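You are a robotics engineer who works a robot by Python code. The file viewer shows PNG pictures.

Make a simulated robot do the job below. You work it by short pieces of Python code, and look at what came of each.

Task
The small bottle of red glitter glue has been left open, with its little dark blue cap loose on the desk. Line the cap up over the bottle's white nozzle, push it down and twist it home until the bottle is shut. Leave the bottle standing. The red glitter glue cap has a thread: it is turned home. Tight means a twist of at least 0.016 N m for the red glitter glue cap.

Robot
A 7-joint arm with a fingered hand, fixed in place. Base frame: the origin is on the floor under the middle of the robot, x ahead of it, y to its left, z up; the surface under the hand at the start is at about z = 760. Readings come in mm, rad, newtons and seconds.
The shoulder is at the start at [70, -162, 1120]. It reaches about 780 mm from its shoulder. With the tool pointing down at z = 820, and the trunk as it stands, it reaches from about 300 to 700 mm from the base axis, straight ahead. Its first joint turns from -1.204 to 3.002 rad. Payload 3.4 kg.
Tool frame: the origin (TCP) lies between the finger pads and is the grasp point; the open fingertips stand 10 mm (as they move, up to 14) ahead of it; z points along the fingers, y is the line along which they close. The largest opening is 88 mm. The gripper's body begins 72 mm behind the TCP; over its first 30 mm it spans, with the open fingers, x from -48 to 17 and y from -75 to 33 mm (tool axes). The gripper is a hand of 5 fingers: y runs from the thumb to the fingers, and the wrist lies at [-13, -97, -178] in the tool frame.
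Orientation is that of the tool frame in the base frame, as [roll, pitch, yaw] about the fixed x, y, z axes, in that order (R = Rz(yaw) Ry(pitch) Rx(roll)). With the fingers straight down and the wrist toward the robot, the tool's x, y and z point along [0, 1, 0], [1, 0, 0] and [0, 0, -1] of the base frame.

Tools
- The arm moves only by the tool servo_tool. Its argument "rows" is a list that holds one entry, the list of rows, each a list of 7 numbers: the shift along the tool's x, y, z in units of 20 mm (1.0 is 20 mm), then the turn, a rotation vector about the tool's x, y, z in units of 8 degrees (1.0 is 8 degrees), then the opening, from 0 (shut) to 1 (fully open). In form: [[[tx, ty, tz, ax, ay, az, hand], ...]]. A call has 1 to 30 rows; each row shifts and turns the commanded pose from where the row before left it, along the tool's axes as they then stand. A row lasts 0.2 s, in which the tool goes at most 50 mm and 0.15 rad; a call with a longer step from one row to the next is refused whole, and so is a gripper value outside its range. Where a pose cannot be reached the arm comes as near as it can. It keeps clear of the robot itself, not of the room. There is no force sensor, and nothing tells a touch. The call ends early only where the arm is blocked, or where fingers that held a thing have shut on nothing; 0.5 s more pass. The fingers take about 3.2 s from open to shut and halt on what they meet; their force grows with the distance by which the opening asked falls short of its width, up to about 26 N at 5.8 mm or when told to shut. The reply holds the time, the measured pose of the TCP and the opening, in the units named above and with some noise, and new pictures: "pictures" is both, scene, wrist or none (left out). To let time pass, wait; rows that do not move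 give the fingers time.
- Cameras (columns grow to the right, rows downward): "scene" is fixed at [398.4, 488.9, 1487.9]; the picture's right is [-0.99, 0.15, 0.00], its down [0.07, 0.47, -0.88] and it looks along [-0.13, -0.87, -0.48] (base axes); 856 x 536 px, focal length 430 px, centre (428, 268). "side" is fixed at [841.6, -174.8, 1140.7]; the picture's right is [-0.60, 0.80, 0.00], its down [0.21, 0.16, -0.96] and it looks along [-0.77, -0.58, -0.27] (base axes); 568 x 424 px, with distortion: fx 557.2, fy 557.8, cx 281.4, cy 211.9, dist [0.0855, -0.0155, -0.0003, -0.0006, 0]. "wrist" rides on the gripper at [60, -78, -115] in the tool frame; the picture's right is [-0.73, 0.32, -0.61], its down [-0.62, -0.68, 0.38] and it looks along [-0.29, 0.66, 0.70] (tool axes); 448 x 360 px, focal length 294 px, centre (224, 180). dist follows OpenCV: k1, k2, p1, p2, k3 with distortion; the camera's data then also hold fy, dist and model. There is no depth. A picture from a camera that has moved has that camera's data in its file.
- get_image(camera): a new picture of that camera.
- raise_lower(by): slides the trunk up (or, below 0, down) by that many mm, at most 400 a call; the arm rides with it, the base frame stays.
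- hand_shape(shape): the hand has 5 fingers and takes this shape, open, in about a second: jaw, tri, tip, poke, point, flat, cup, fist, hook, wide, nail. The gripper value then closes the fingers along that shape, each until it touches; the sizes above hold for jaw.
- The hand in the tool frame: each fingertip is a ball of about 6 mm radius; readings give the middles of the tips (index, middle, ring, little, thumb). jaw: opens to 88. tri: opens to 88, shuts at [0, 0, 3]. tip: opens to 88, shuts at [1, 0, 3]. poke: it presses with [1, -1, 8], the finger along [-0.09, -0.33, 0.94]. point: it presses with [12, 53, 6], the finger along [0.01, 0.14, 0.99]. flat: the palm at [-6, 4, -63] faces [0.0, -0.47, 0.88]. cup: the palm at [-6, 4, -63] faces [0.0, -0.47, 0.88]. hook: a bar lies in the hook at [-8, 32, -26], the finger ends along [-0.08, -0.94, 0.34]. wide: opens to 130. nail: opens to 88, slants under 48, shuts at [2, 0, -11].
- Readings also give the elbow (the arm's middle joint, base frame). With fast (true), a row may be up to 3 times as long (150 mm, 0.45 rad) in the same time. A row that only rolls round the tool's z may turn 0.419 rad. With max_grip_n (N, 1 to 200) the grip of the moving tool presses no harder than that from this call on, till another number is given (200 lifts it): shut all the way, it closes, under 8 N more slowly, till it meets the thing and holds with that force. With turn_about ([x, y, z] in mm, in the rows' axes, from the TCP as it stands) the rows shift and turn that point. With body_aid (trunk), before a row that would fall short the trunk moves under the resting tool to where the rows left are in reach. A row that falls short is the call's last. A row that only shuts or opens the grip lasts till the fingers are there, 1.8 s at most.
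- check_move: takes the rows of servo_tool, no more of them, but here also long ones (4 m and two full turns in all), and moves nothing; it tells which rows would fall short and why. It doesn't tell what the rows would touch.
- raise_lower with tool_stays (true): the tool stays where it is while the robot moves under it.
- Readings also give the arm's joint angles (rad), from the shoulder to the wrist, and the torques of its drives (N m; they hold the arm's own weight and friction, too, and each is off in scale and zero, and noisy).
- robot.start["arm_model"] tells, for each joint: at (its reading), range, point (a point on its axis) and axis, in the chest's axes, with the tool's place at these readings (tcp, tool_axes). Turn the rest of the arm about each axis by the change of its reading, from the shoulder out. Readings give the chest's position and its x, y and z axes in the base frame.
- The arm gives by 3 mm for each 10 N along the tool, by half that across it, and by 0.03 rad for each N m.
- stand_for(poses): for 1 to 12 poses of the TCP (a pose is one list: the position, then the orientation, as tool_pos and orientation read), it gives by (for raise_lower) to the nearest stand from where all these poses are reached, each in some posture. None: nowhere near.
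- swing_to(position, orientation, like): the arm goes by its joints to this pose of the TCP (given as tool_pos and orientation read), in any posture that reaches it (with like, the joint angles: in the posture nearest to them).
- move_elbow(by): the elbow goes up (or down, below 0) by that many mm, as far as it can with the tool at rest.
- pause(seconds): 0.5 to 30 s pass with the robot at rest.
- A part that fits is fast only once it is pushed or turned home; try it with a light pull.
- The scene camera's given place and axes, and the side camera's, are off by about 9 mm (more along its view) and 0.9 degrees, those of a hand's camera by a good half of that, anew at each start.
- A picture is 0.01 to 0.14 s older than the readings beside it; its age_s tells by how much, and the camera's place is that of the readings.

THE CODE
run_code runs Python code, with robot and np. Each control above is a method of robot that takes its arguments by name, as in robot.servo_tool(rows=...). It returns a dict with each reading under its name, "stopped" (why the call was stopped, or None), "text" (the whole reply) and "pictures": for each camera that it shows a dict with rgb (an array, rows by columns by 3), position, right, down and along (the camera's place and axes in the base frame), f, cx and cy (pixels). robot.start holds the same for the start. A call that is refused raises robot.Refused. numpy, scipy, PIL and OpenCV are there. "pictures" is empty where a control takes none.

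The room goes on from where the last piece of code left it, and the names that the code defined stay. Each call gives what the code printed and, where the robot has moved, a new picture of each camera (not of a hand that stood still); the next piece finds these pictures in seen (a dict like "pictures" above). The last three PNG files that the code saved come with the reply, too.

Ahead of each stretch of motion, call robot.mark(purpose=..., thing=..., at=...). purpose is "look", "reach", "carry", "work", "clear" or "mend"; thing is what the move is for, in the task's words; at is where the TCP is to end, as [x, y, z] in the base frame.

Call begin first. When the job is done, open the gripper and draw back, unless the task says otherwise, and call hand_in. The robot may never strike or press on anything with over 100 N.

Request:
begin()

```text
The code runs in /workdir/runs/start0.
time: 0.0
tool_pos: [317.9, -447.2, 994.4]
orientation: [-3.141, -0.001, 1.573]
gripper_width: 87.7
shape: jaw
fingertips: [[5.1, 49.1, 3.2], [-9.3, 50.1, 3.7], [-23.2, 49.9, 0.1], [-36.0, 48.7, -16.0], [1.1, -49.7, 1.6]]
joint angles: [-0.927, 1.131, 1.388, 2.103, 1.475, -1.412, 0.098]
joint torques: [1.29, 6.98, 4.66, 0.41, -0.08, 0.45, -0.03]
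elbow: [-14.2, -453.5, 1051.3]
trunk travel left (down, up): [-607.0, 333.0]
chest position: [-0.8, -3.0, 1120.4]
chest axes: [[1.0, 0.0002, 0.0004], [-0.0002, 1.0, 0.0026], [-0.0004, -0.0026, 1.0]]
at 0 s; pictures: scene, wrist, side
```

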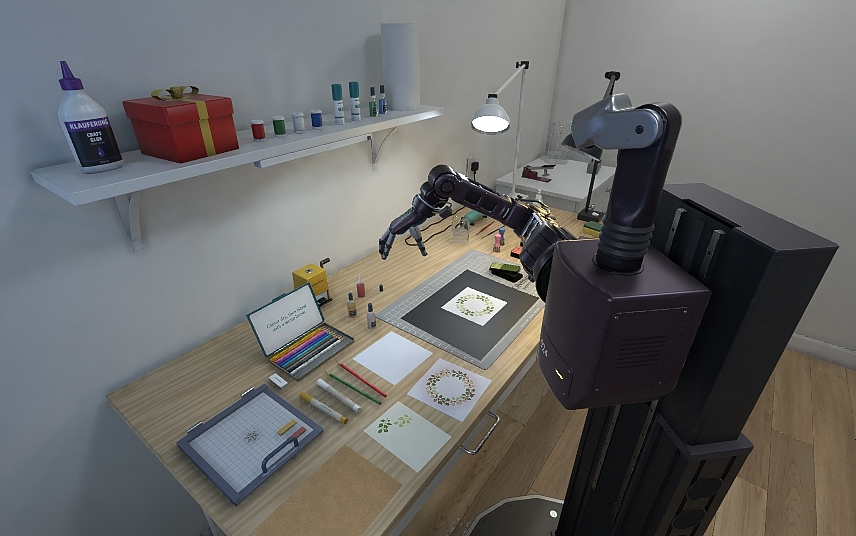

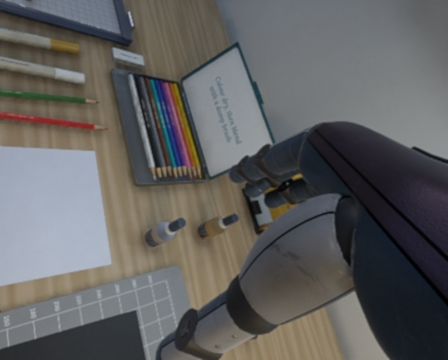

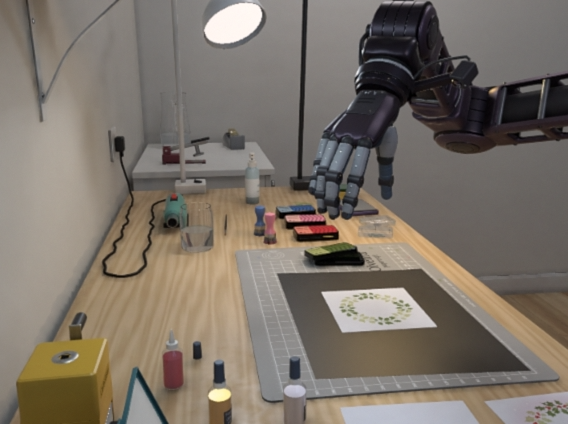

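```python
from PIL import Image
import cv2, json
s=robot.start
print(s.keys())
for k,v in s['pictures'].items():
    print(k,{a:(b if a!='rgb' else b.shape) for a,b in v.items()})
print(s['arm_model'])
def crop(p,box,sc,name):
    im=Image.fromarray(p['rgb'] if isinstance(p,dict) else p).crop(box)
    im=im.resize((im.width*sc,im.height*sc),Image.BICUBIC); im.save(name)
crop(s['pictures']['scene'],(330,260,410,340),12,'a.png')
crop(s['pictures']['side'],(140,310,260,424),8,'b.png')
```

```text
dict_keys(['stopped', 'text', 'time', 'tool_pos', 'orientation', 'gripper_width', 'shape', 'fingertips', 'joint angles', 'joint torques', 'elbow', 'trunk travel left (down, up)', 'chest position', 'chest axes', 'pictures', 'arm_model'])
scene {'position': array([ 398.4,  488.9, 1487.9]), 'right': array([-0.989 ,  0.1478,  0.    ]), 'down': array([ 0.0706,  0.4725, -0.8785]), 'along': array([-0.1298, -0.8688, -0.4778]), 'f': 429.8, 'cx': 428.0, 'cy': 268.0, 'age_s': 0.116, 'rgb': (536, 856, 3)}
wrist {'position': array([ 239.8, -385.5, 1108.6]), 'right': array([ 0.3226, -0.7272,  0.606 ]), 'down': array([-0.6815, -0.6227, -0.3844]), 'along': array([ 0.6569, -0.2889, -0.6964]), 'f': 294.3, 'cx': 224.0, 'cy': 180.0, 'age_s': 0.04, 'rgb': (360, 448, 3)}
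side {'position': array([ 841.6, -174.8, 1140.7]), 'right': array([-0.5986,  0.801 ,  0.    ]), 'down': array([ 0.2146,  0.1604, -0.9635]), 'along': array([-0.7717, -0.5768, -0.2679]), 'f': 557.2, 'cx': 281.4, 'cy': 211.9, 'fy': 557.8, 'dist': array([ 0.0855, -0.0155, -0.0003, -0.0006,  0.    ]), 'model': 'radial', 'age_s': 0.069, 'rgb': (424, 568, 3)}
{'at': [-0.92694, 1.1308, 1.38771, 2.10365, 1.47533, -1.41215, 0.09756], 'range': [[-1.15192, 2.96706], [-0.40143, 2.56563], [-2.56563, 2.56563], [0.03491, 2.51327], [-2.86234, 2.86234], [-1.41372, 1.41372], [-3.00197, 3.00197]], 'point': [[70.5, -92.3, 0.2], [70.5, -158.8, 0.4], [38.9, -242.7, -23.1], [-11.3, -450.4, -66.8], [65.7, -470.4, -28.6], [222.0, -452.6, 53.8], [255.0, -452.8, 9.8]], 'axis': [[0.0, -1.0, 0.0026], [-0.6, 0.002, 0.8], [-0.3407, -0.9054, -0.2532], [-0.4582, -0.0753, 0.8857], [0.8802, 0.1001, 0.4639], [0.0793, -0.9948, 0.0641], [0.6011, -0.0036, -0.7992]], 'slides': [False, False, False, False, False, False, False], 'tcp': [318.7, -440.9, -124.2], 'tool_axes': [[-0.0015, 1.0, -0.0056], [1.0, 0.0015, -0.0009], [-0.0009, -0.0056, -1.0]]}
at 0 s; pictures: a.png, b.png
```

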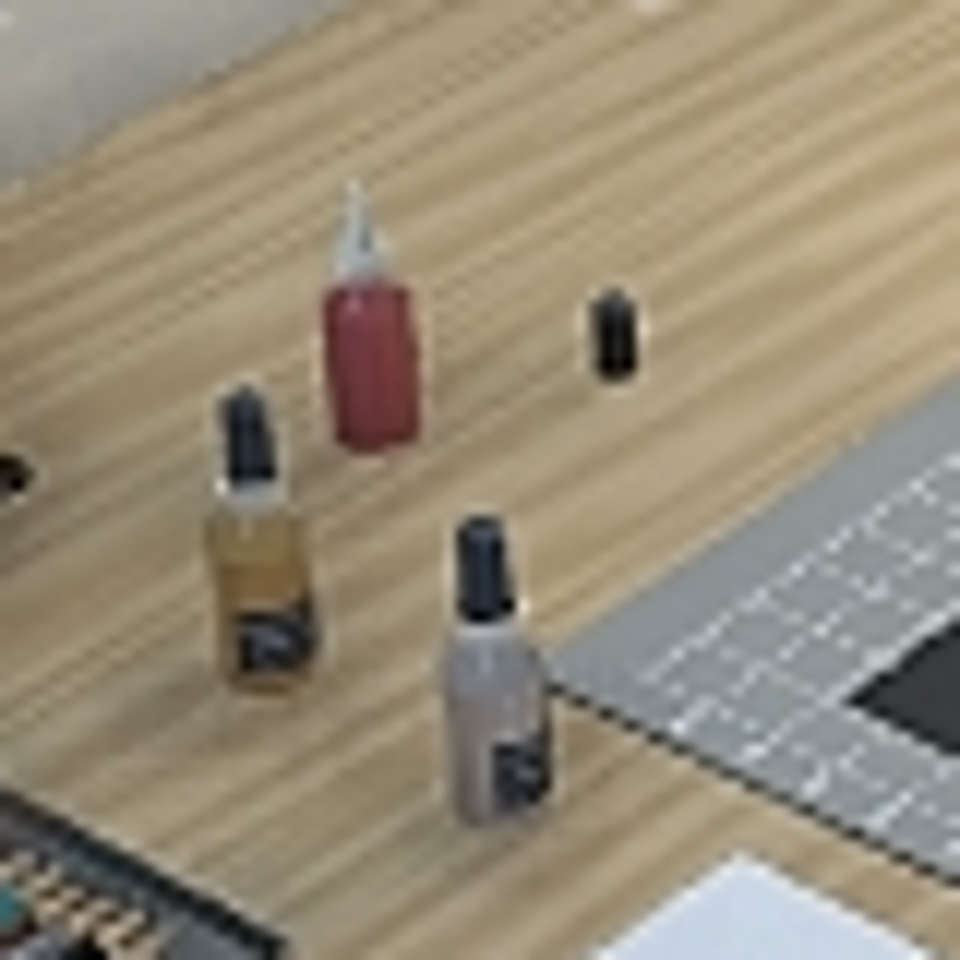

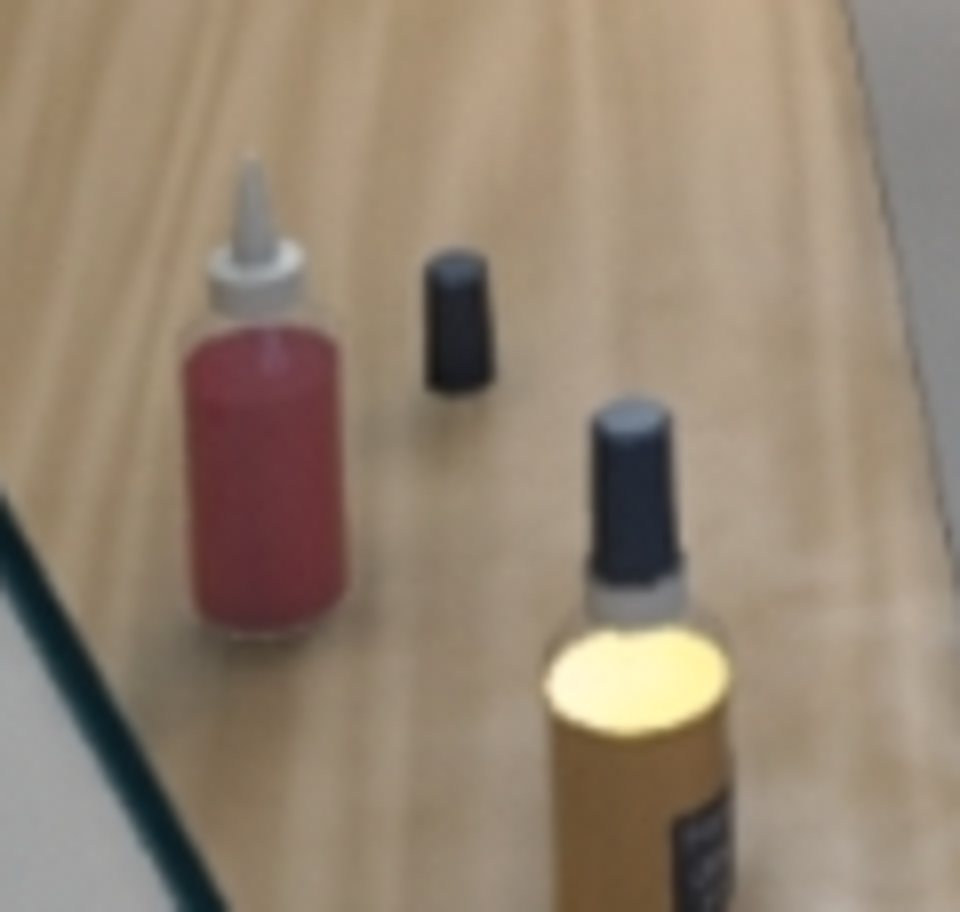

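```python
from scipy.spatial.transform import Rotation as Rot
def camR(c): return np.array([c['right'],c['down'],c['along']])
def proj(c,P):
    P=np.atleast_2d(np.array(P,float)); q=(P-c['position'])@camR(c).T
    x=q[:,0]/q[:,2]; y=q[:,1]/q[:,2]
    if 'dist' in c:
        k1,k2,p1,p2,k3=c['dist']; r2=x*x+y*y; g=1+k1*r2+k2*r2**2+k3*r2**3
        x,y=x*g+2*p1*x*y+p2*(r2+2*x*x), y*g+p1*(r2+2*y*y)+2*p2*x*y
    return np.c_[c['f']*x+c['cx'], c.get('fy',c['f'])*y+c['cy']]
def ray(c,uv):
    K=np.array([[c['f'],0,c['cx']],[0,c.get('fy',c['f']),c['cy']],[0,0,1]])
    d=np.array(c.get('dist',np.zeros(5)),float)
    xy=cv2.undistortPoints(np.array([[uv]],float),K,d)[0,0]
    v=camR(c).T@np.array([xy[0],xy[1],1]); return v/np.linalg.norm(v)
def onz(c,uv,z):
    v=ray(c,uv); return c['position']+v*(z-c['position'][2])/v[2]
def tri(obs):
    A=np.zeros((3,3)); b=np.zeros(3)
    for c,uv in obs:
        v=ray(c,uv); M=np.eye(3)-np.outer(v,v); A+=M; b+=M@c['position']
    P=np.linalg.solve(A,b)
    return P,[np.round(proj(c,P)[0]-uv,1) for c,uv in obs]
def avg(cam,n=6):
    ims=[robot.get_image(camera=cam)['pictures'][cam] for i in range(n)]
    c=dict(ims[-1]); c['rgbf']=np.mean([i['rgb'].astype(float) for i in ims],0); c['rgb']=np.clip(c['rgbf']+.5,0,255).astype(np.uint8)
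    if cam=='wrist':
        for k in ['position','right','down','along']: c[k]=np.mean([i[k] for i in ims],0)
    return c
S0={k:avg(k,6) for k in ['scene','side','wrist']}
sc,sd,wr=S0['scene'],S0['side'],S0['wrist']
np.set_printoptions(precision=2,suppress=True)
def a(x,y): return (330+x/12-.5,260+y/12-.5)
def b(x,y): return (140+x/8-.5,310+y/8-.5)
for n,p,q in [('nozzle',a(354,185),b(251,155)),('captop',a(612,300),b(456,266)),('goldtop',a(243,397),b(631,418)),('silvertop',a(480,525),(295,359))]:
    print(n,tri([(sc,p),(sd,q)]))
print(onz(sc,a(616,370),760),onz(sd,b(460,380),760))
print(onz(sc,a(378,430),760),onz(sd,b(270,600),760))
crop(sc,(0,0,856,536),2,'a.png');crop(sd,(0,0,568,424),3,'b.png');crop(wr,(0,0,448,360),3,'c.png')
print(robot.get_image(camera='side')['text'])
```

```text
nozzle (array([ 438.58, -643.49,  843.3 ]), [array([-0.2,  4.5]), array([ -3.3, -10.9])])
captop (array([ 376.47, -666.45,  790.75]), [array([-0.3,  4.4]), array([ -3. , -10.1])])
goldtop (array([ 465.37, -541.71,  847.44]), [array([-0.5,  4.4]), array([ -3.3, -11.6])])
silvertop (array([ 413.03, -481.83,  846.42]), [array([-0.6,  4.4]), array([ -3.5, -11.1])])
[ 373.93 -707.65  760.  ] [ 380.12 -657.97  760.  ]
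[ 437.77 -686.54  760.  ] [ 441.77 -635.7   760.  ]
taken
at 0 s; pictures: a.png, b.png, c.png
```

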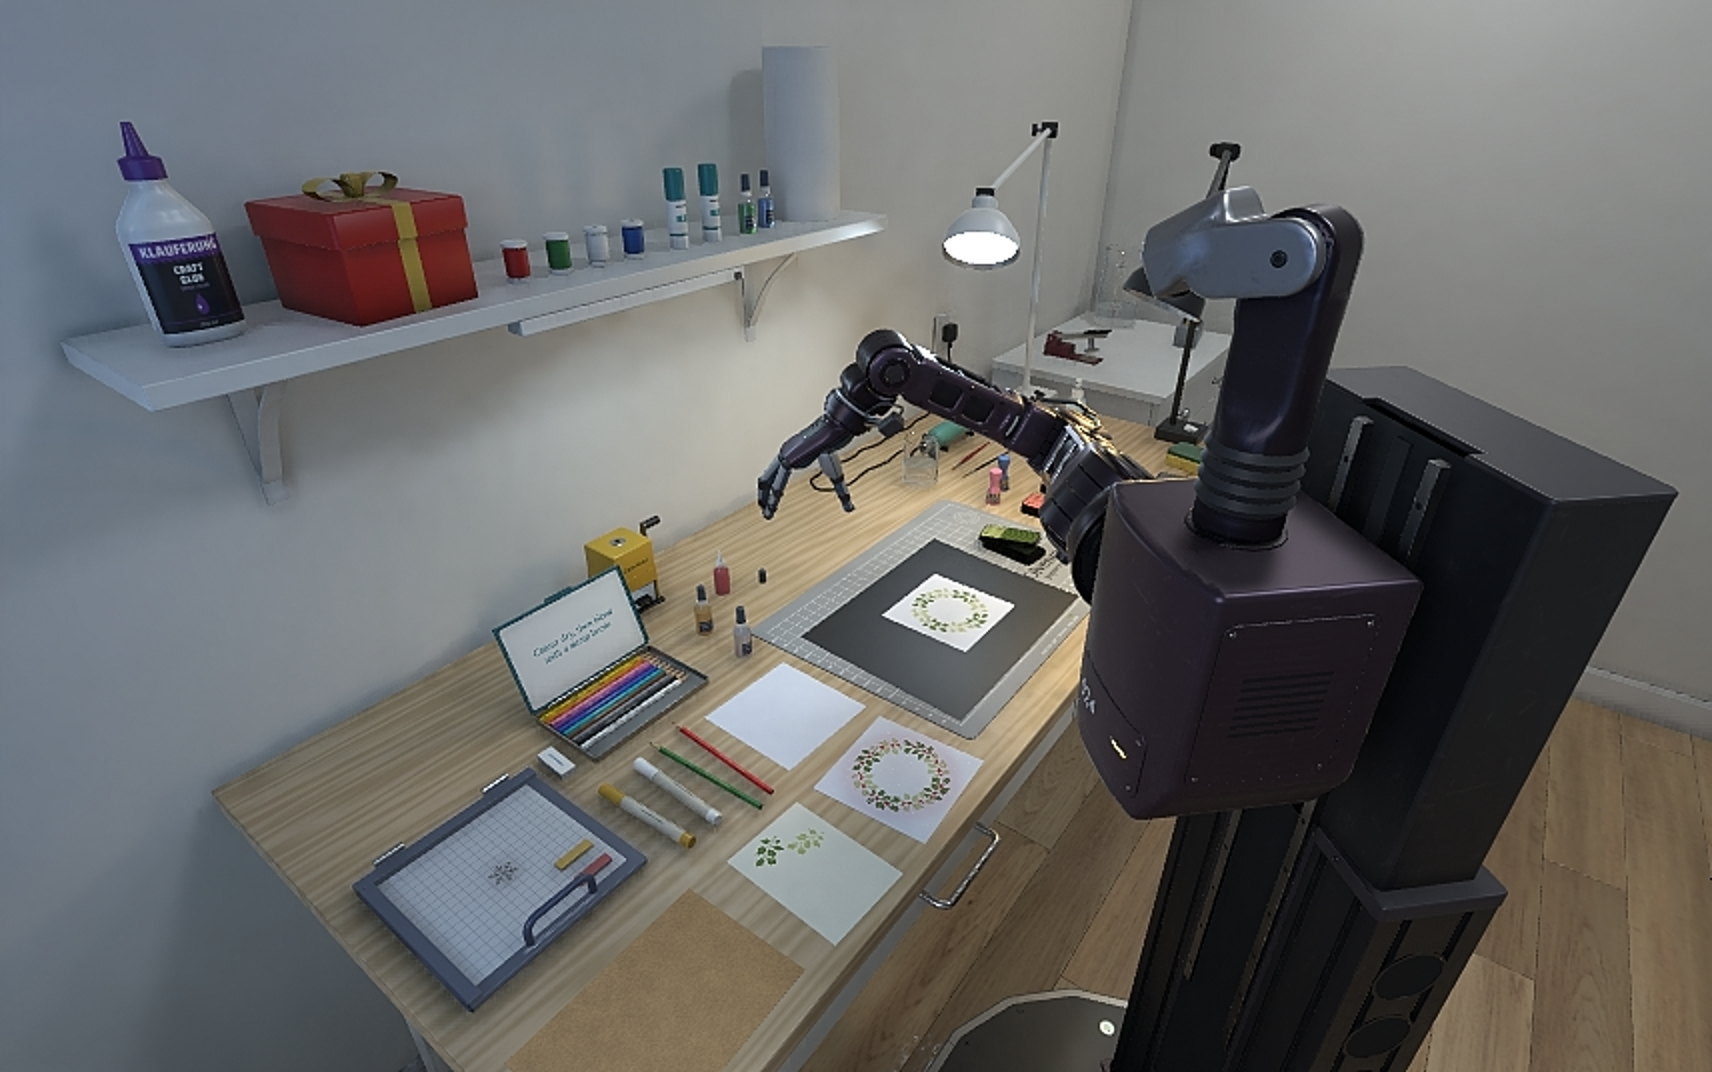

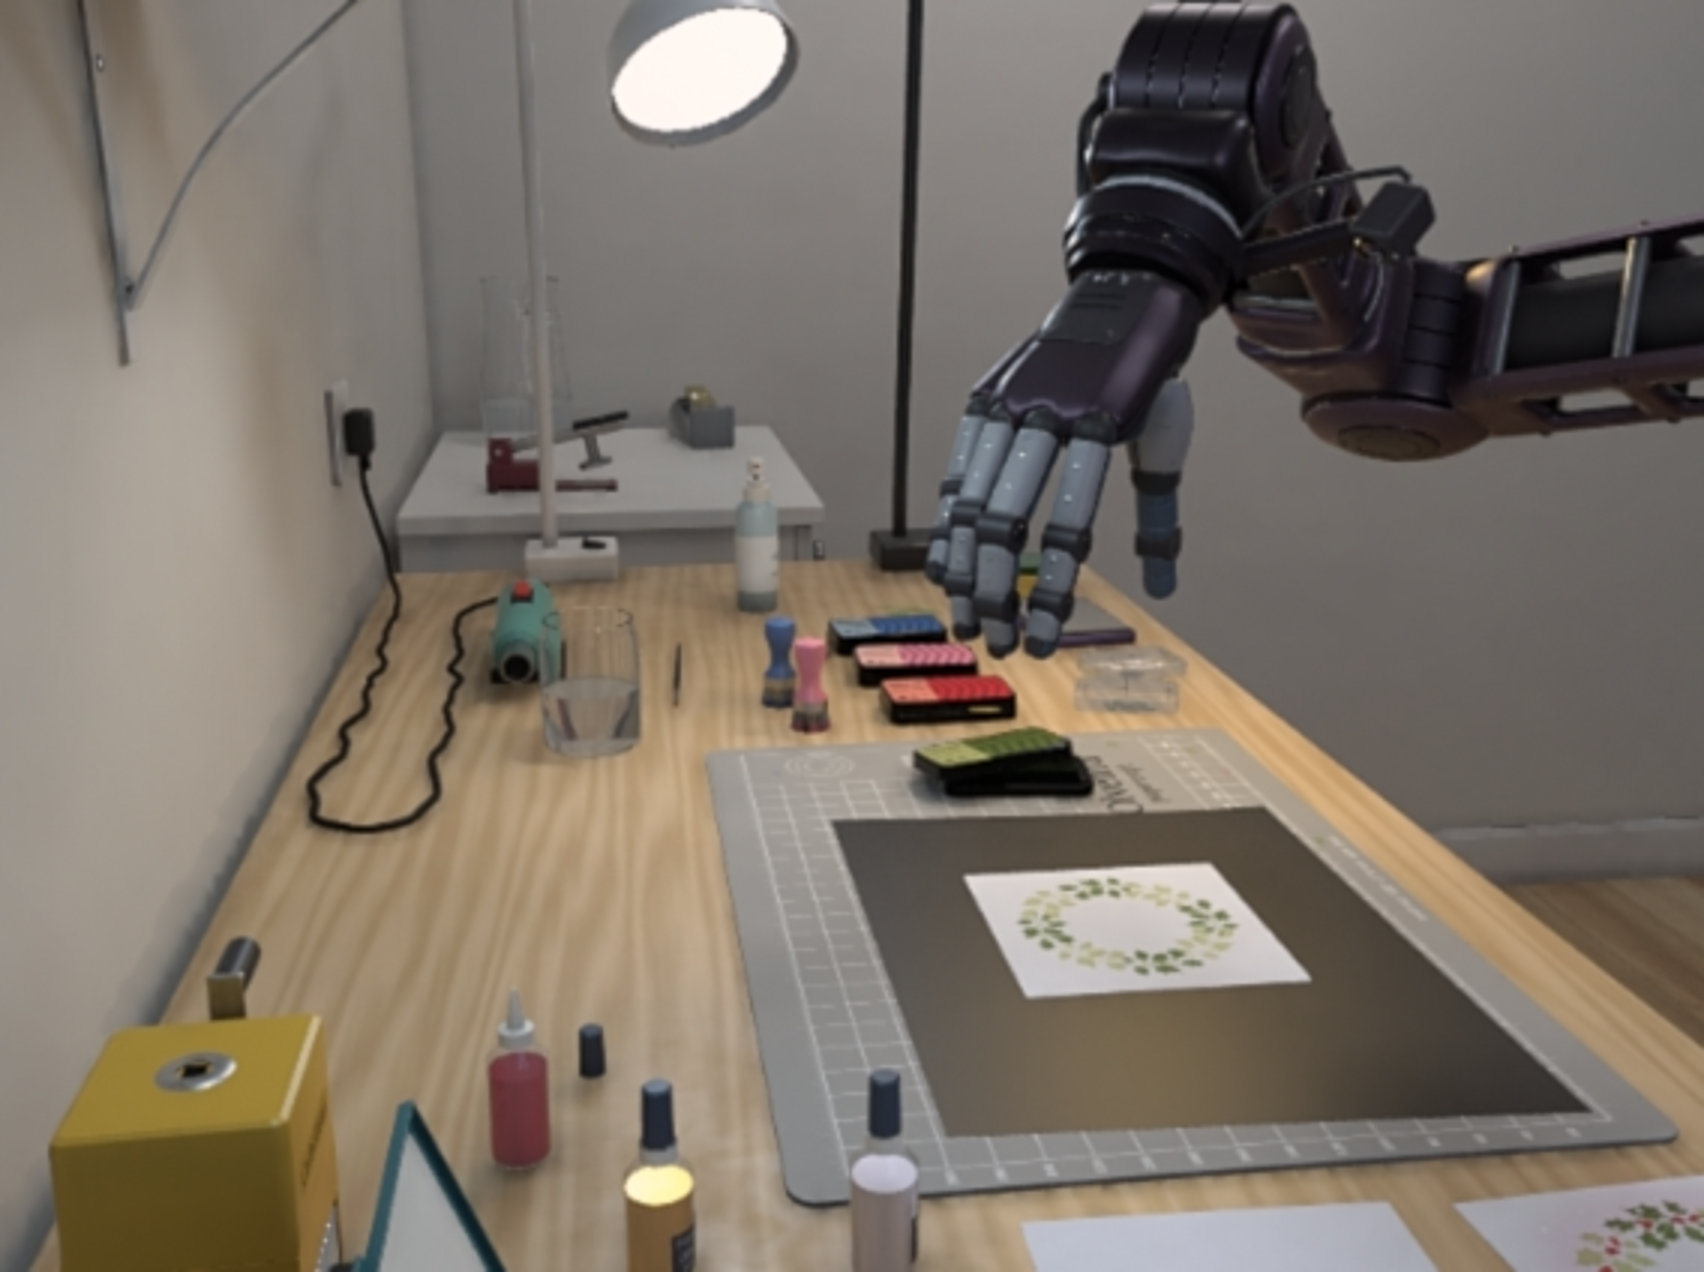

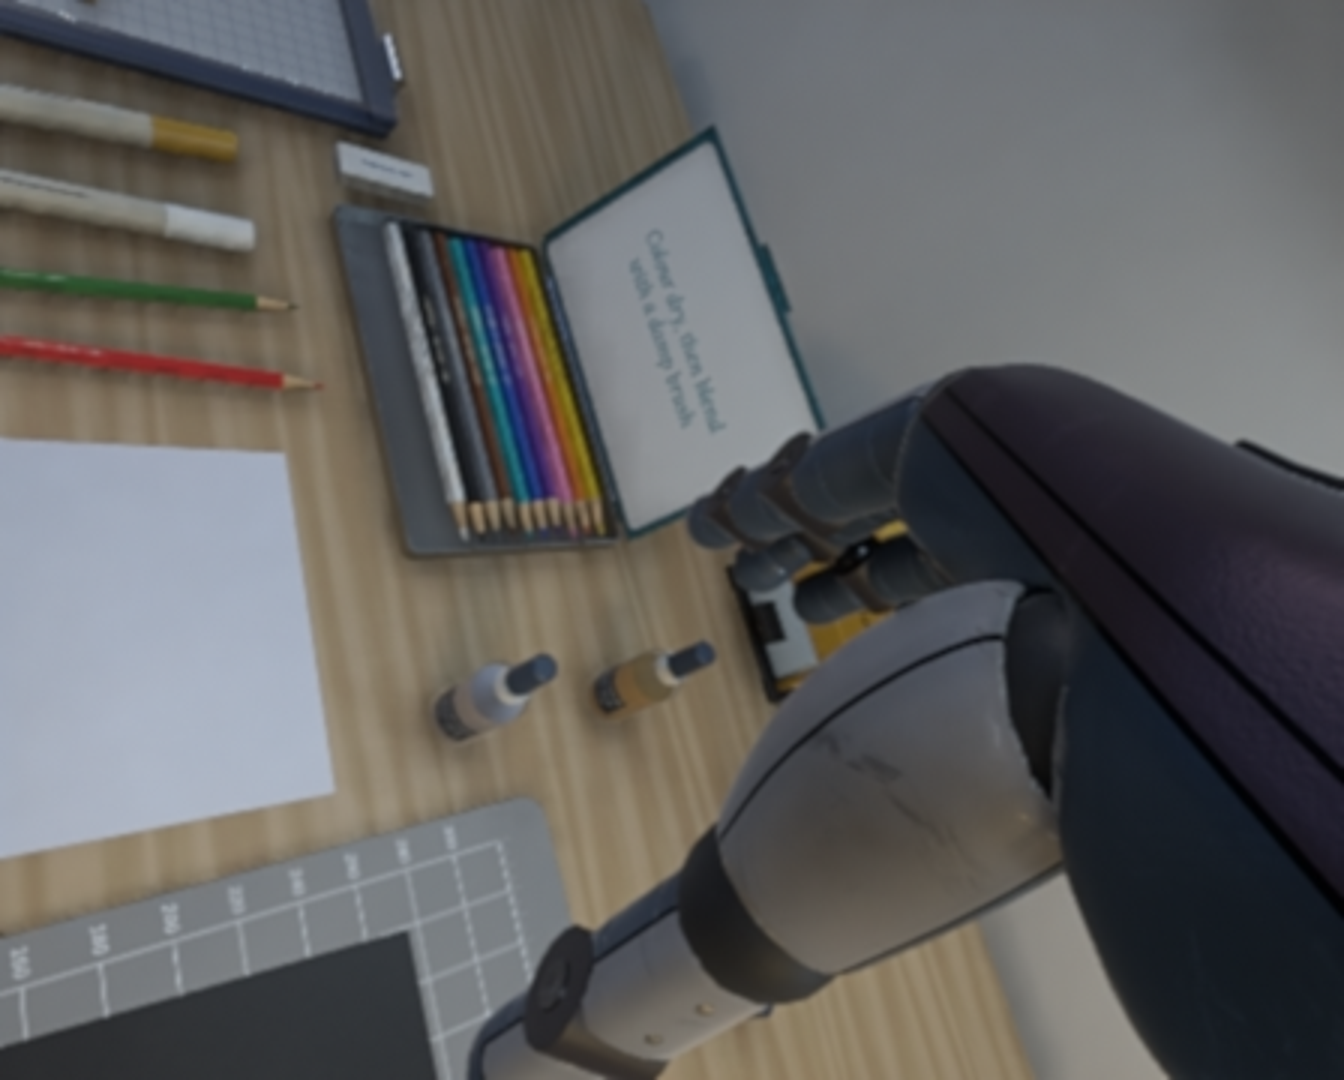

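```python
from PIL import ImageDraw
def patch(c,uv,R=12,sc=10,label='',marks=()):
    u,v=uv; M=np.array([[sc,0,-sc*(u-R)],[0,sc,-sc*(v-R)]],float)
    src=c['rgbf'].astype(np.float32) if 'rgbf' in c else c['rgb'].astype(np.float32)
    im=cv2.warpAffine(src,M,(2*R*sc,2*R*sc),flags=cv2.INTER_CUBIC)
    im=Image.fromarray(np.clip(im,0,255).astype(np.uint8)); d=ImageDraw.Draw(im); m=R*sc
    for s in(-1,1):
        d.line([(m+s*5,m),(m+s*20,m)],fill=(255,0,0)); d.line([(m,m+s*5),(m,m+s*20)],fill=(255,0,0))
    for (x,y,r) in marks:
        X=(x-u+R)*sc;Y=(y-v+R)*sc; d.ellipse([X-r*sc,Y-r*sc,X+r*sc,Y+r*sc],outline=(0,255,0))
    d.text((2,2),label,fill=(255,255,0)); return im
def montage(ims,name,n=6):
    w,h=ims[0].size; rows=(len(ims)+n-1)//n; o=Image.new('RGB',(w*n,h*rows))
    for i,im in enumerate(ims): o.paste(im,(w*(i%n),h*(i//n)))
    o.save(name)
def z(s,x,y): return np.array([x/s-.5,y/s-.5])
L={
'blkA':dict(side=z(3,946,1135),scene=z(2,802,637),wrist=z(3,409,932)),
'blkB':dict(side=z(3,833,821),scene=z(2,935,538)),
'blkC':dict(side=z(3,1594,1112),scene=z(2,962,722)),
'c1':dict(side=z(3,964,875),scene=z(2,934,573)),
'c2':dict(side=z(3,1212,863),scene=z(2,1014,603)),
'c3':dict(side=z(3,1311,980),scene=z(2,966,652)),
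'c4':dict(side=z(3,1028,996),scene=z(2,883,614)),
'w1':dict(side=z(3,1022,1222),scene=z(2,783,662),wrist=z(3,334,792)),
'w2':dict(side=z(3,1392,1203),scene=z(2,865,706)),
'w3':dict(scene=z(2,706,718),wrist=z(3,285,453)),
'p1':dict(side=z(3,1453,1203),scene=z(2,880,716)),
'gold':dict(side=np.array(b(631,418)),scene=np.array(a(243,397)),wrist=z(3,706,654)),
'silver':dict(side=z(3,884,1077),scene=np.array(a(480,525)),wrist=z(3,543,667)),
'lid1':dict(side=z(3,408,1102),scene=z(2,617,567)),
'lid2':dict(scene=z(2,493,630),wrist=z(3,713,127)),
'redp':dict(scene=z(2,673,722),wrist=z(3,324,386)),
'grp':dict(scene=z(2,650,742),wrist=z(3,298,307)),
'nozzle':dict(scene=np.array(a(354,185)),side=np.array(b(251,155))),
'captop':dict(scene=np.array(a(612,300)),side=np.array(b(456,266))),
}
for cam,nm in [('scene','a.png'),('side','b.png'),('wrist','c.png')]:
    montage([patch(S0[cam],v[cam],label=k) for k,v in L.items() if cam in v],nm)
```

```text
at 0 s; pictures: a.png, b.png, c.png
```

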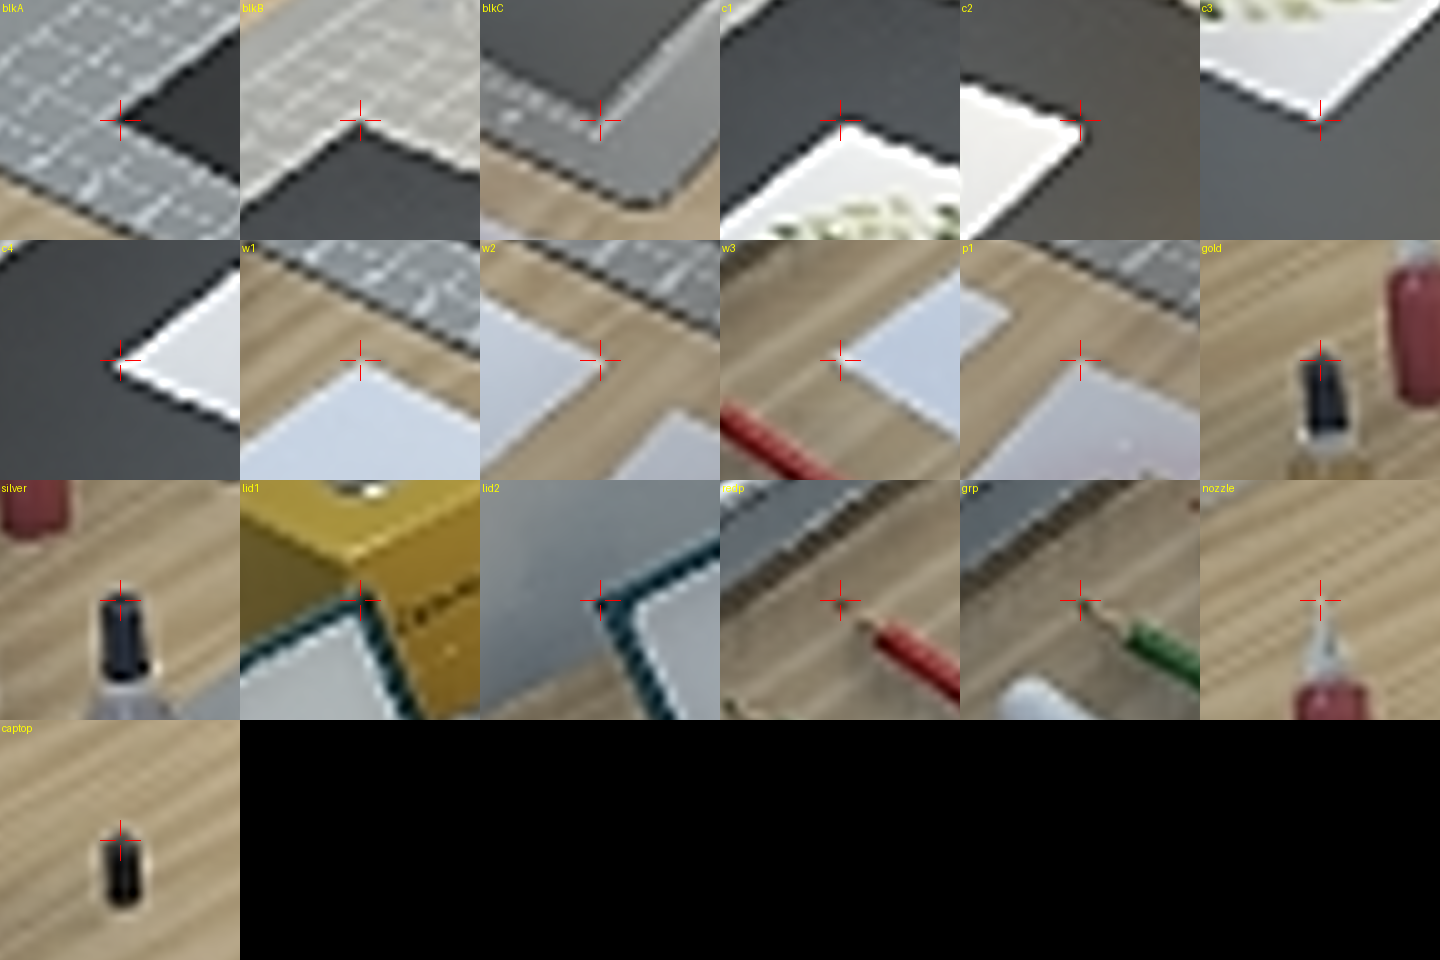

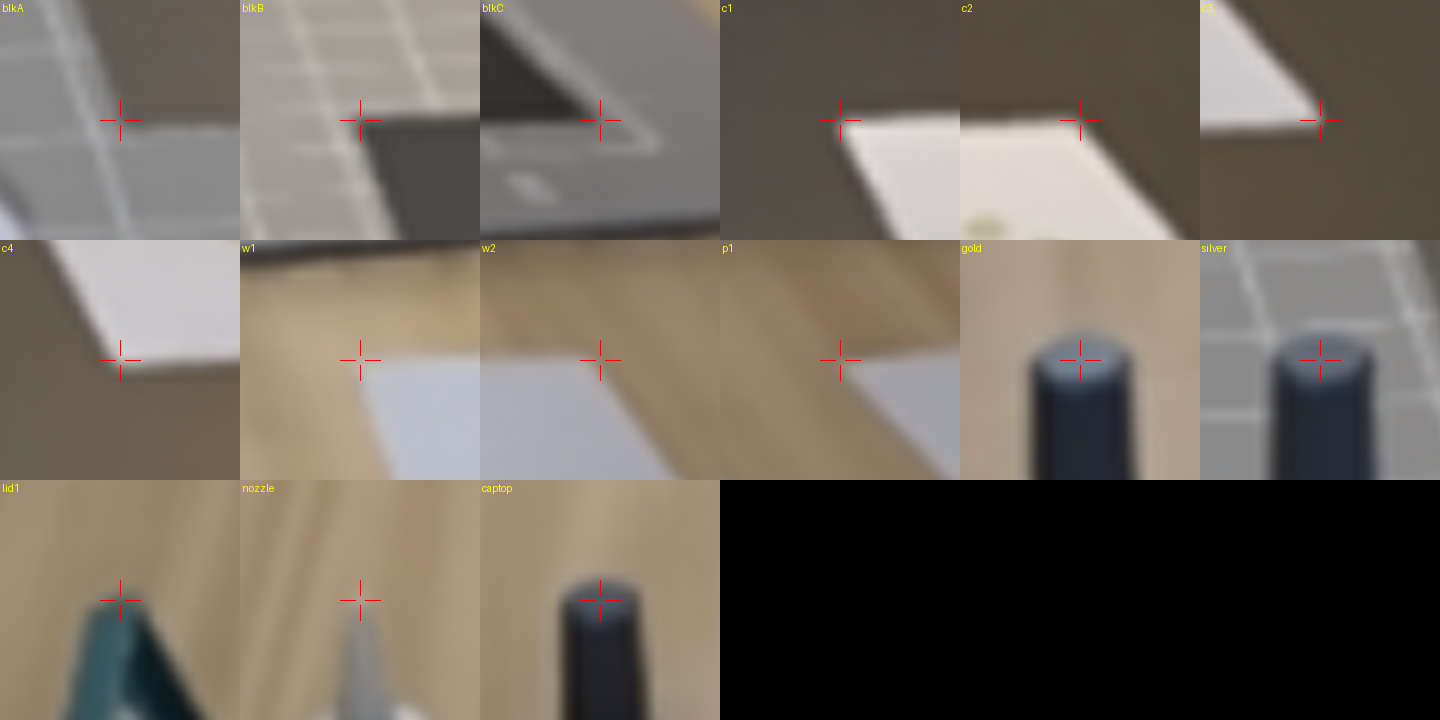

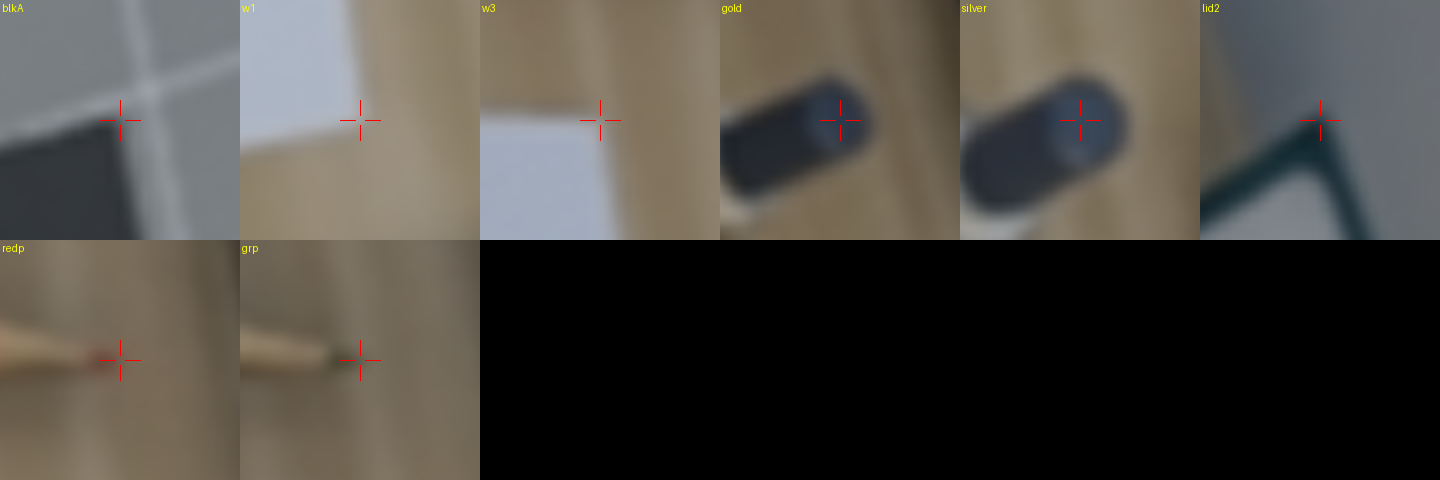

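```python
adj={('blkA','scene'):(-.2,0),('blkB','scene'):(0,.1),('blkC','scene'):(.1,-.1),('c1','scene'):(.3,.1),('c2','scene'):(.5,.9),('c3','scene'):(.1,.3),('c4','scene'):(-.6,.5),('w2','scene'):(.3,.3),('w3','scene'):(-.4,0),('p1','scene'):(0,.1),('gold','scene'):(-.1,.1),('silver','scene'):(.1,0),('nozzle','scene'):(.1,0),('captop','scene'):(.1,.1),
('blkA','side'):(-.3,.4),('blkB','side'):(-.4,-.1),('c1','side'):(-.4,-.2),('c3','side'):(.5,.3),('c4','side'):(-.2,.9),('w1','side'):(-.2,-.1),('w2','side'):(-.9,-.4),('p1','side'):(-.1,0),('gold','side'):(.1,-.2),('silver','side'):(.2,-.2),('captop','side'):(0,.2),
('blkA','wrist'):(-.3,-.2),('w1','wrist'):(.4,.5),('w3','wrist'):(0,.1),('gold','wrist'):(-.3,0),('silver','wrist'):(.7,.3),('lid2','wrist'):(.2,-.9)}
for (k,c),d in adj.items(): L[k][c]=L[k][c]+np.array(d)
def pose(r): return np.array(r['tool_pos'],float), Rot.from_euler('xyz',r['orientation']).as_matrix()
p0,R0=pose(s); tips=np.array(s['fingertips'])@R0.T+p0
ims=[]
for cam in ['scene','side','wrist']:
    c=S0[cam]; uv=proj(c,tips); rr=6*c['f']/((tips-c['position'])@c['along'])
    print(cam,uv,rr)
    R={'scene':15,'side':30,'wrist':40}[cam]
    for i in (0,4):
        ims.append(patch(c,uv[i],R=R,sc=240//R,label=cam+str(i),marks=[(*q,r) for q,r in zip(uv,rr)]))
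montage(ims,'a.png',n=2)
r=robot.get_image(camera='wrist'); print(r.keys()); print({k:v for k,v in r['pictures']['wrist'].items() if k!='rgb'})
```

```text
scene [[384.41 265.67]
 [383.65 263.16]
 [383.32 259.31]
 [383.17 251.25]
 [424.19 261.5 ]] [2.46 2.43 2.4  2.39 2.42]
side [[351.16 211.26]
 [338.27 209.7 ]
 [326.85 204.18]
 [317.32 187.08]
 [391.53 190.76]] [5.97 5.89 5.81 5.77 5.23]
wrist [[241.74 169.69]
 [257.77 183.3 ]
 [276.64 194.83]
 [309.63 199.75]
 [181.55 338.6 ]] [ 9.72  9.45  9.38  9.81 15.12]
dict_keys(['stopped', 'text', 'taken', 'pictures'])
{'position': array([ 239.8, -385.5, 1108.6]), 'right': array([ 0.32, -0.73,  0.61]), 'down': array([-0.68, -0.62, -0.38]), 'along': array([ 0.66, -0.29, -0.7 ]), 'f': 294.3, 'cx': 224.0, 'cy': 180.0, 'age_s': 0.04}
at 0 s; pictures: a.png
```

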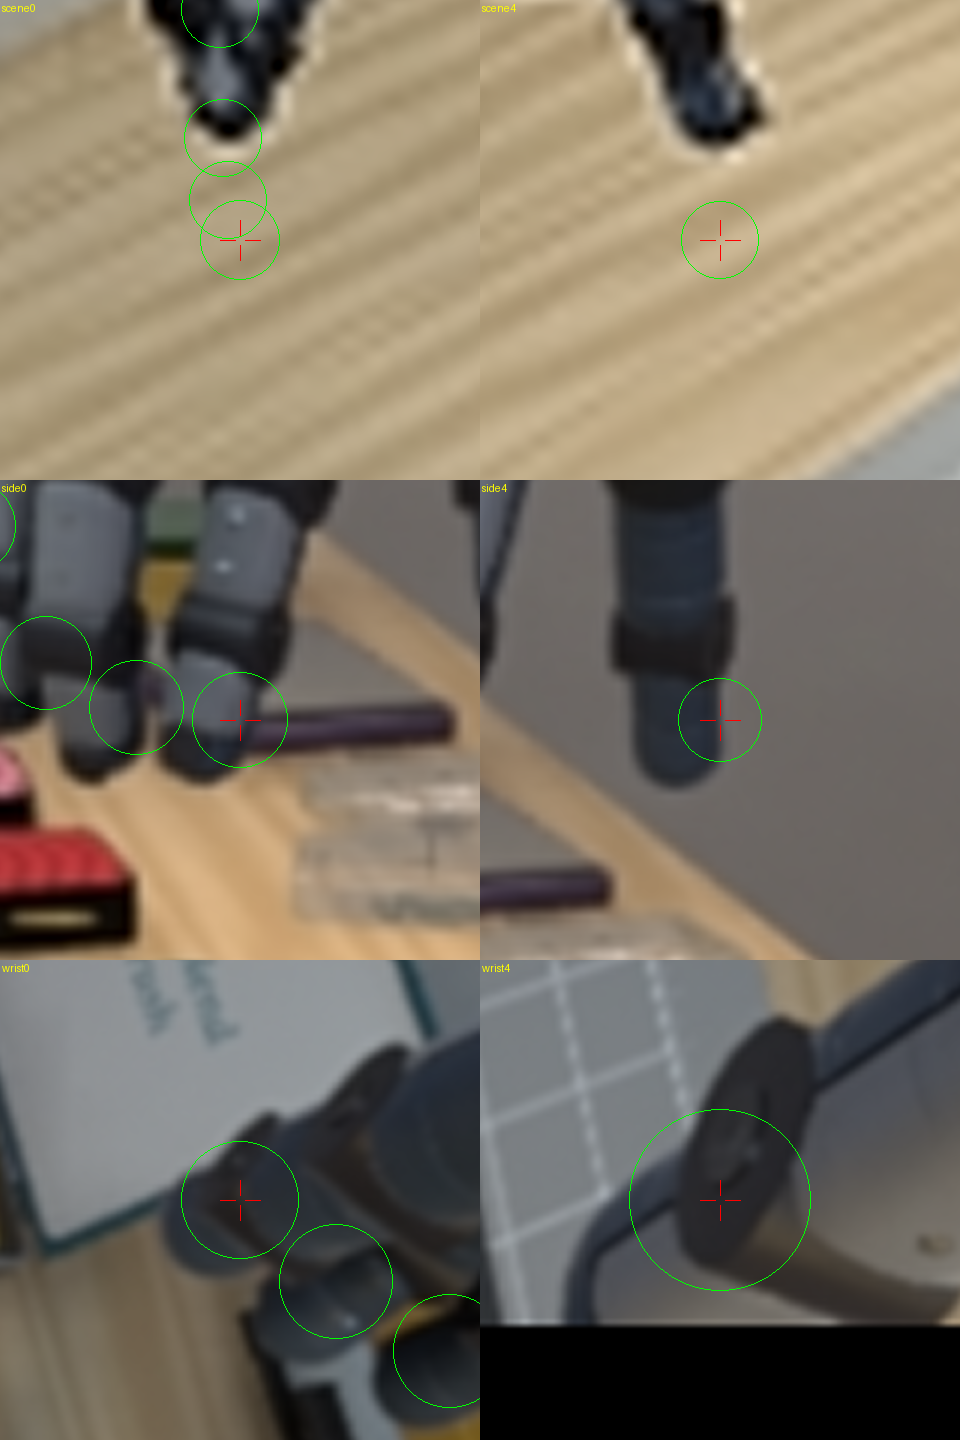

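```python
from scipy.optimize import least_squares
nom=np.array([[5,49,2],[-9,50,3],[-23,50,0],[-36,48,-16],[0,-50,1]],float)
tips0=((nom+np.array(s['fingertips']))/2)@R0.T+p0
KN=[] # known points: (camdict,camname,P,uv,sigma_px)
for cam,i,d,sg in [('scene',0,(-.75,-8.5),.5),('scene',4,(-.5,-8.3),.5),('side',0,(-4.7,2.3),1),('side',1,(-4.9,3.9),1),('side',4,(-5.6,3.4),1),('wrist',0,(-4.2,3.7),1.5),('wrist',1,(-4.7,4.8),1.5),('wrist',2,(-3.8,3.7),1.5)]:
    KN.append((S0[cam],cam,tips0[i],proj(S0[cam],tips[i])[0]+d,sg))
OB=[(k,S0[c],c,np.array(uv),.35 if k not in('redp','grp','lid1','lid2') else .8) for k,v in L.items() for c,uv in v.items()]
def fix(c,x):
    R=camR(c); u,_,vt=np.linalg.svd(R); R=u@vt
    o=dict(c); o['position']=c['position']+R.T@x[:3]
    R2=Rot.from_rotvec(x[3:6]).as_matrix()@R; o['right'],o['down'],o['along']=R2; return o
CI={'scene':0,'side':1,'wrist':2}
def BA(extra=None,verbose=True):
    global X,PT
    names=sorted({o[0] for o in OB})
    P0=[tri([(o[1],o[3]) for o in OB if o[0]==n])[0] for n in names]
    x0=np.r_[np.zeros(18),760,763,np.ravel(P0)]
    def res(x,det=False):
        P=dict(zip(names,x[20:].reshape(-1,3))); r=[]; D=[]
        for n,c,cn,uv,sg in OB:
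            e=proj(fix(c,x[6*CI[cn]:6*CI[cn]+6]),P[n])[0]-uv; r+=list(e/sg); D.append((n,cn,e))
        for c,cn,Q,uv,sg in KN:
            e=proj(fix(c,x[6*CI[cn]:6*CI[cn]+6]),Q)[0]-uv; r+=list(e/sg); D.append(('kn',cn,e))
        for i,k in enumerate([1,1,.55]):
            r+=list(x[6*i:6*i+6]/(k*np.array([5,5,9,.011,.011,.011])))
        r.append((x[18]-760)/3); r.append((x[19]-x[18]-3)/1)
        for n in['w1','w2','w3','p1']: r.append((P[n][2]-x[18]-.3)/.3)
        for n in['blkA','blkB','blkC','c1','c2','c3','c4']: r.append((P[n][2]-x[19])/.4)
        r.append((P['gold'][2]-P['silver'][2])/.5)
        if extra: r+=extra(P,x)
        return (P,D) if det else np.array(r)
    o=least_squares(res,x0,x_scale=np.r_[[1,1,1,.002,.002,.002]*3,np.ones(len(x0)-18)]); X=o.x; PT,D=res(X,True)
    cov=np.linalg.inv(o.jac.T@o.jac); sd_=np.sqrt(np.diag(cov))
    print('cost',o.cost,'desk',X[18:20],sd_[18])
    for i in range(3): print(X[6*i:6*i+3],np.degrees(X[6*i+3:6*i+6]))
    for i,n in enumerate(names): print(n,PT[n],sd_[20+3*i:23+3*i])
    if verbose: print([(n,c,np.round(e,1).tolist()) for n,c,e in D if np.abs(e).max()>.6])
def F(c,cn): return fix(c,X[6*CI[cn]:6*CI[cn]+6])
BA()
```

```text
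cost 15.873227003531538 desk [760.66 763.07] 1.5195771916307732
[-1.01 -0.45  2.41] [ 1.1  -0.14  0.16]
[ 2.41 -3.38 -6.29] [-0.04 -0.2  -0.17]
[ 2.52 -2.58 -0.53] [ 0.01 -0.08  0.17]
blkA [ 328.32 -501.66  762.99] [1.02 1.17 1.58]
blkB [  77.8  -749.01  762.88] [2.58 3.57 1.65]
blkC [ 147.54 -296.87  762.88] [1.93 1.58 1.61]
c1 [ 101.96 -638.72  763.27] [2.25 2.7  1.64]
c2 [   3.27 -533.33  763.32] [2.74 2.46 1.65]
c3 [ 106.14 -433.35  762.94] [2.08 1.72 1.63]
c4 [ 206.   -535.27  763.13] [1.6  1.77 1.63]
captop [ 373.54 -659.49  780.06] [1.67 2.57 1.87]
gold [ 462.51 -535.47  837.71] [1.13 1.14 1.16]
grp [ 525.69 -311.07  766.45] [2.12 1.8  2.5 ]
lid1 [ 568.78 -532.61  884.27] [2.31 2.83 2.09]
lid2 [ 699.9  -398.27  886.81] [2.98 2.16 2.19]
nozzle [ 436.03 -636.66  833.59] [1.57 2.3  1.55]
p1 [ 245.74 -323.74  760.93] [1.49 1.27 1.54]
redp [ 500.02 -343.12  766.24] [2.03 1.66 2.57]
silver [ 409.69 -475.27  837.49] [0.9  0.84 1.13]
w1 [ 356.58 -449.57  760.9 ] [1.01 0.99 1.53]
w2 [ 260.32 -343.05  761.05] [1.42 1.2  1.54]
w3 [ 462.53 -351.03  761.03] [1.38 1.31 1.54]
[('lid1', 'scene', [0.0, -1.2]), ('kn', 'side', [-0.4, 0.6]), ('kn', 'side', [0.2, -0.7]), ('kn', 'wrist', [0.4, -1.0]), ('kn', 'wrist', [-0.8, 0.2])]
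at 0 s; pictures: none, as the robot has not moved
```

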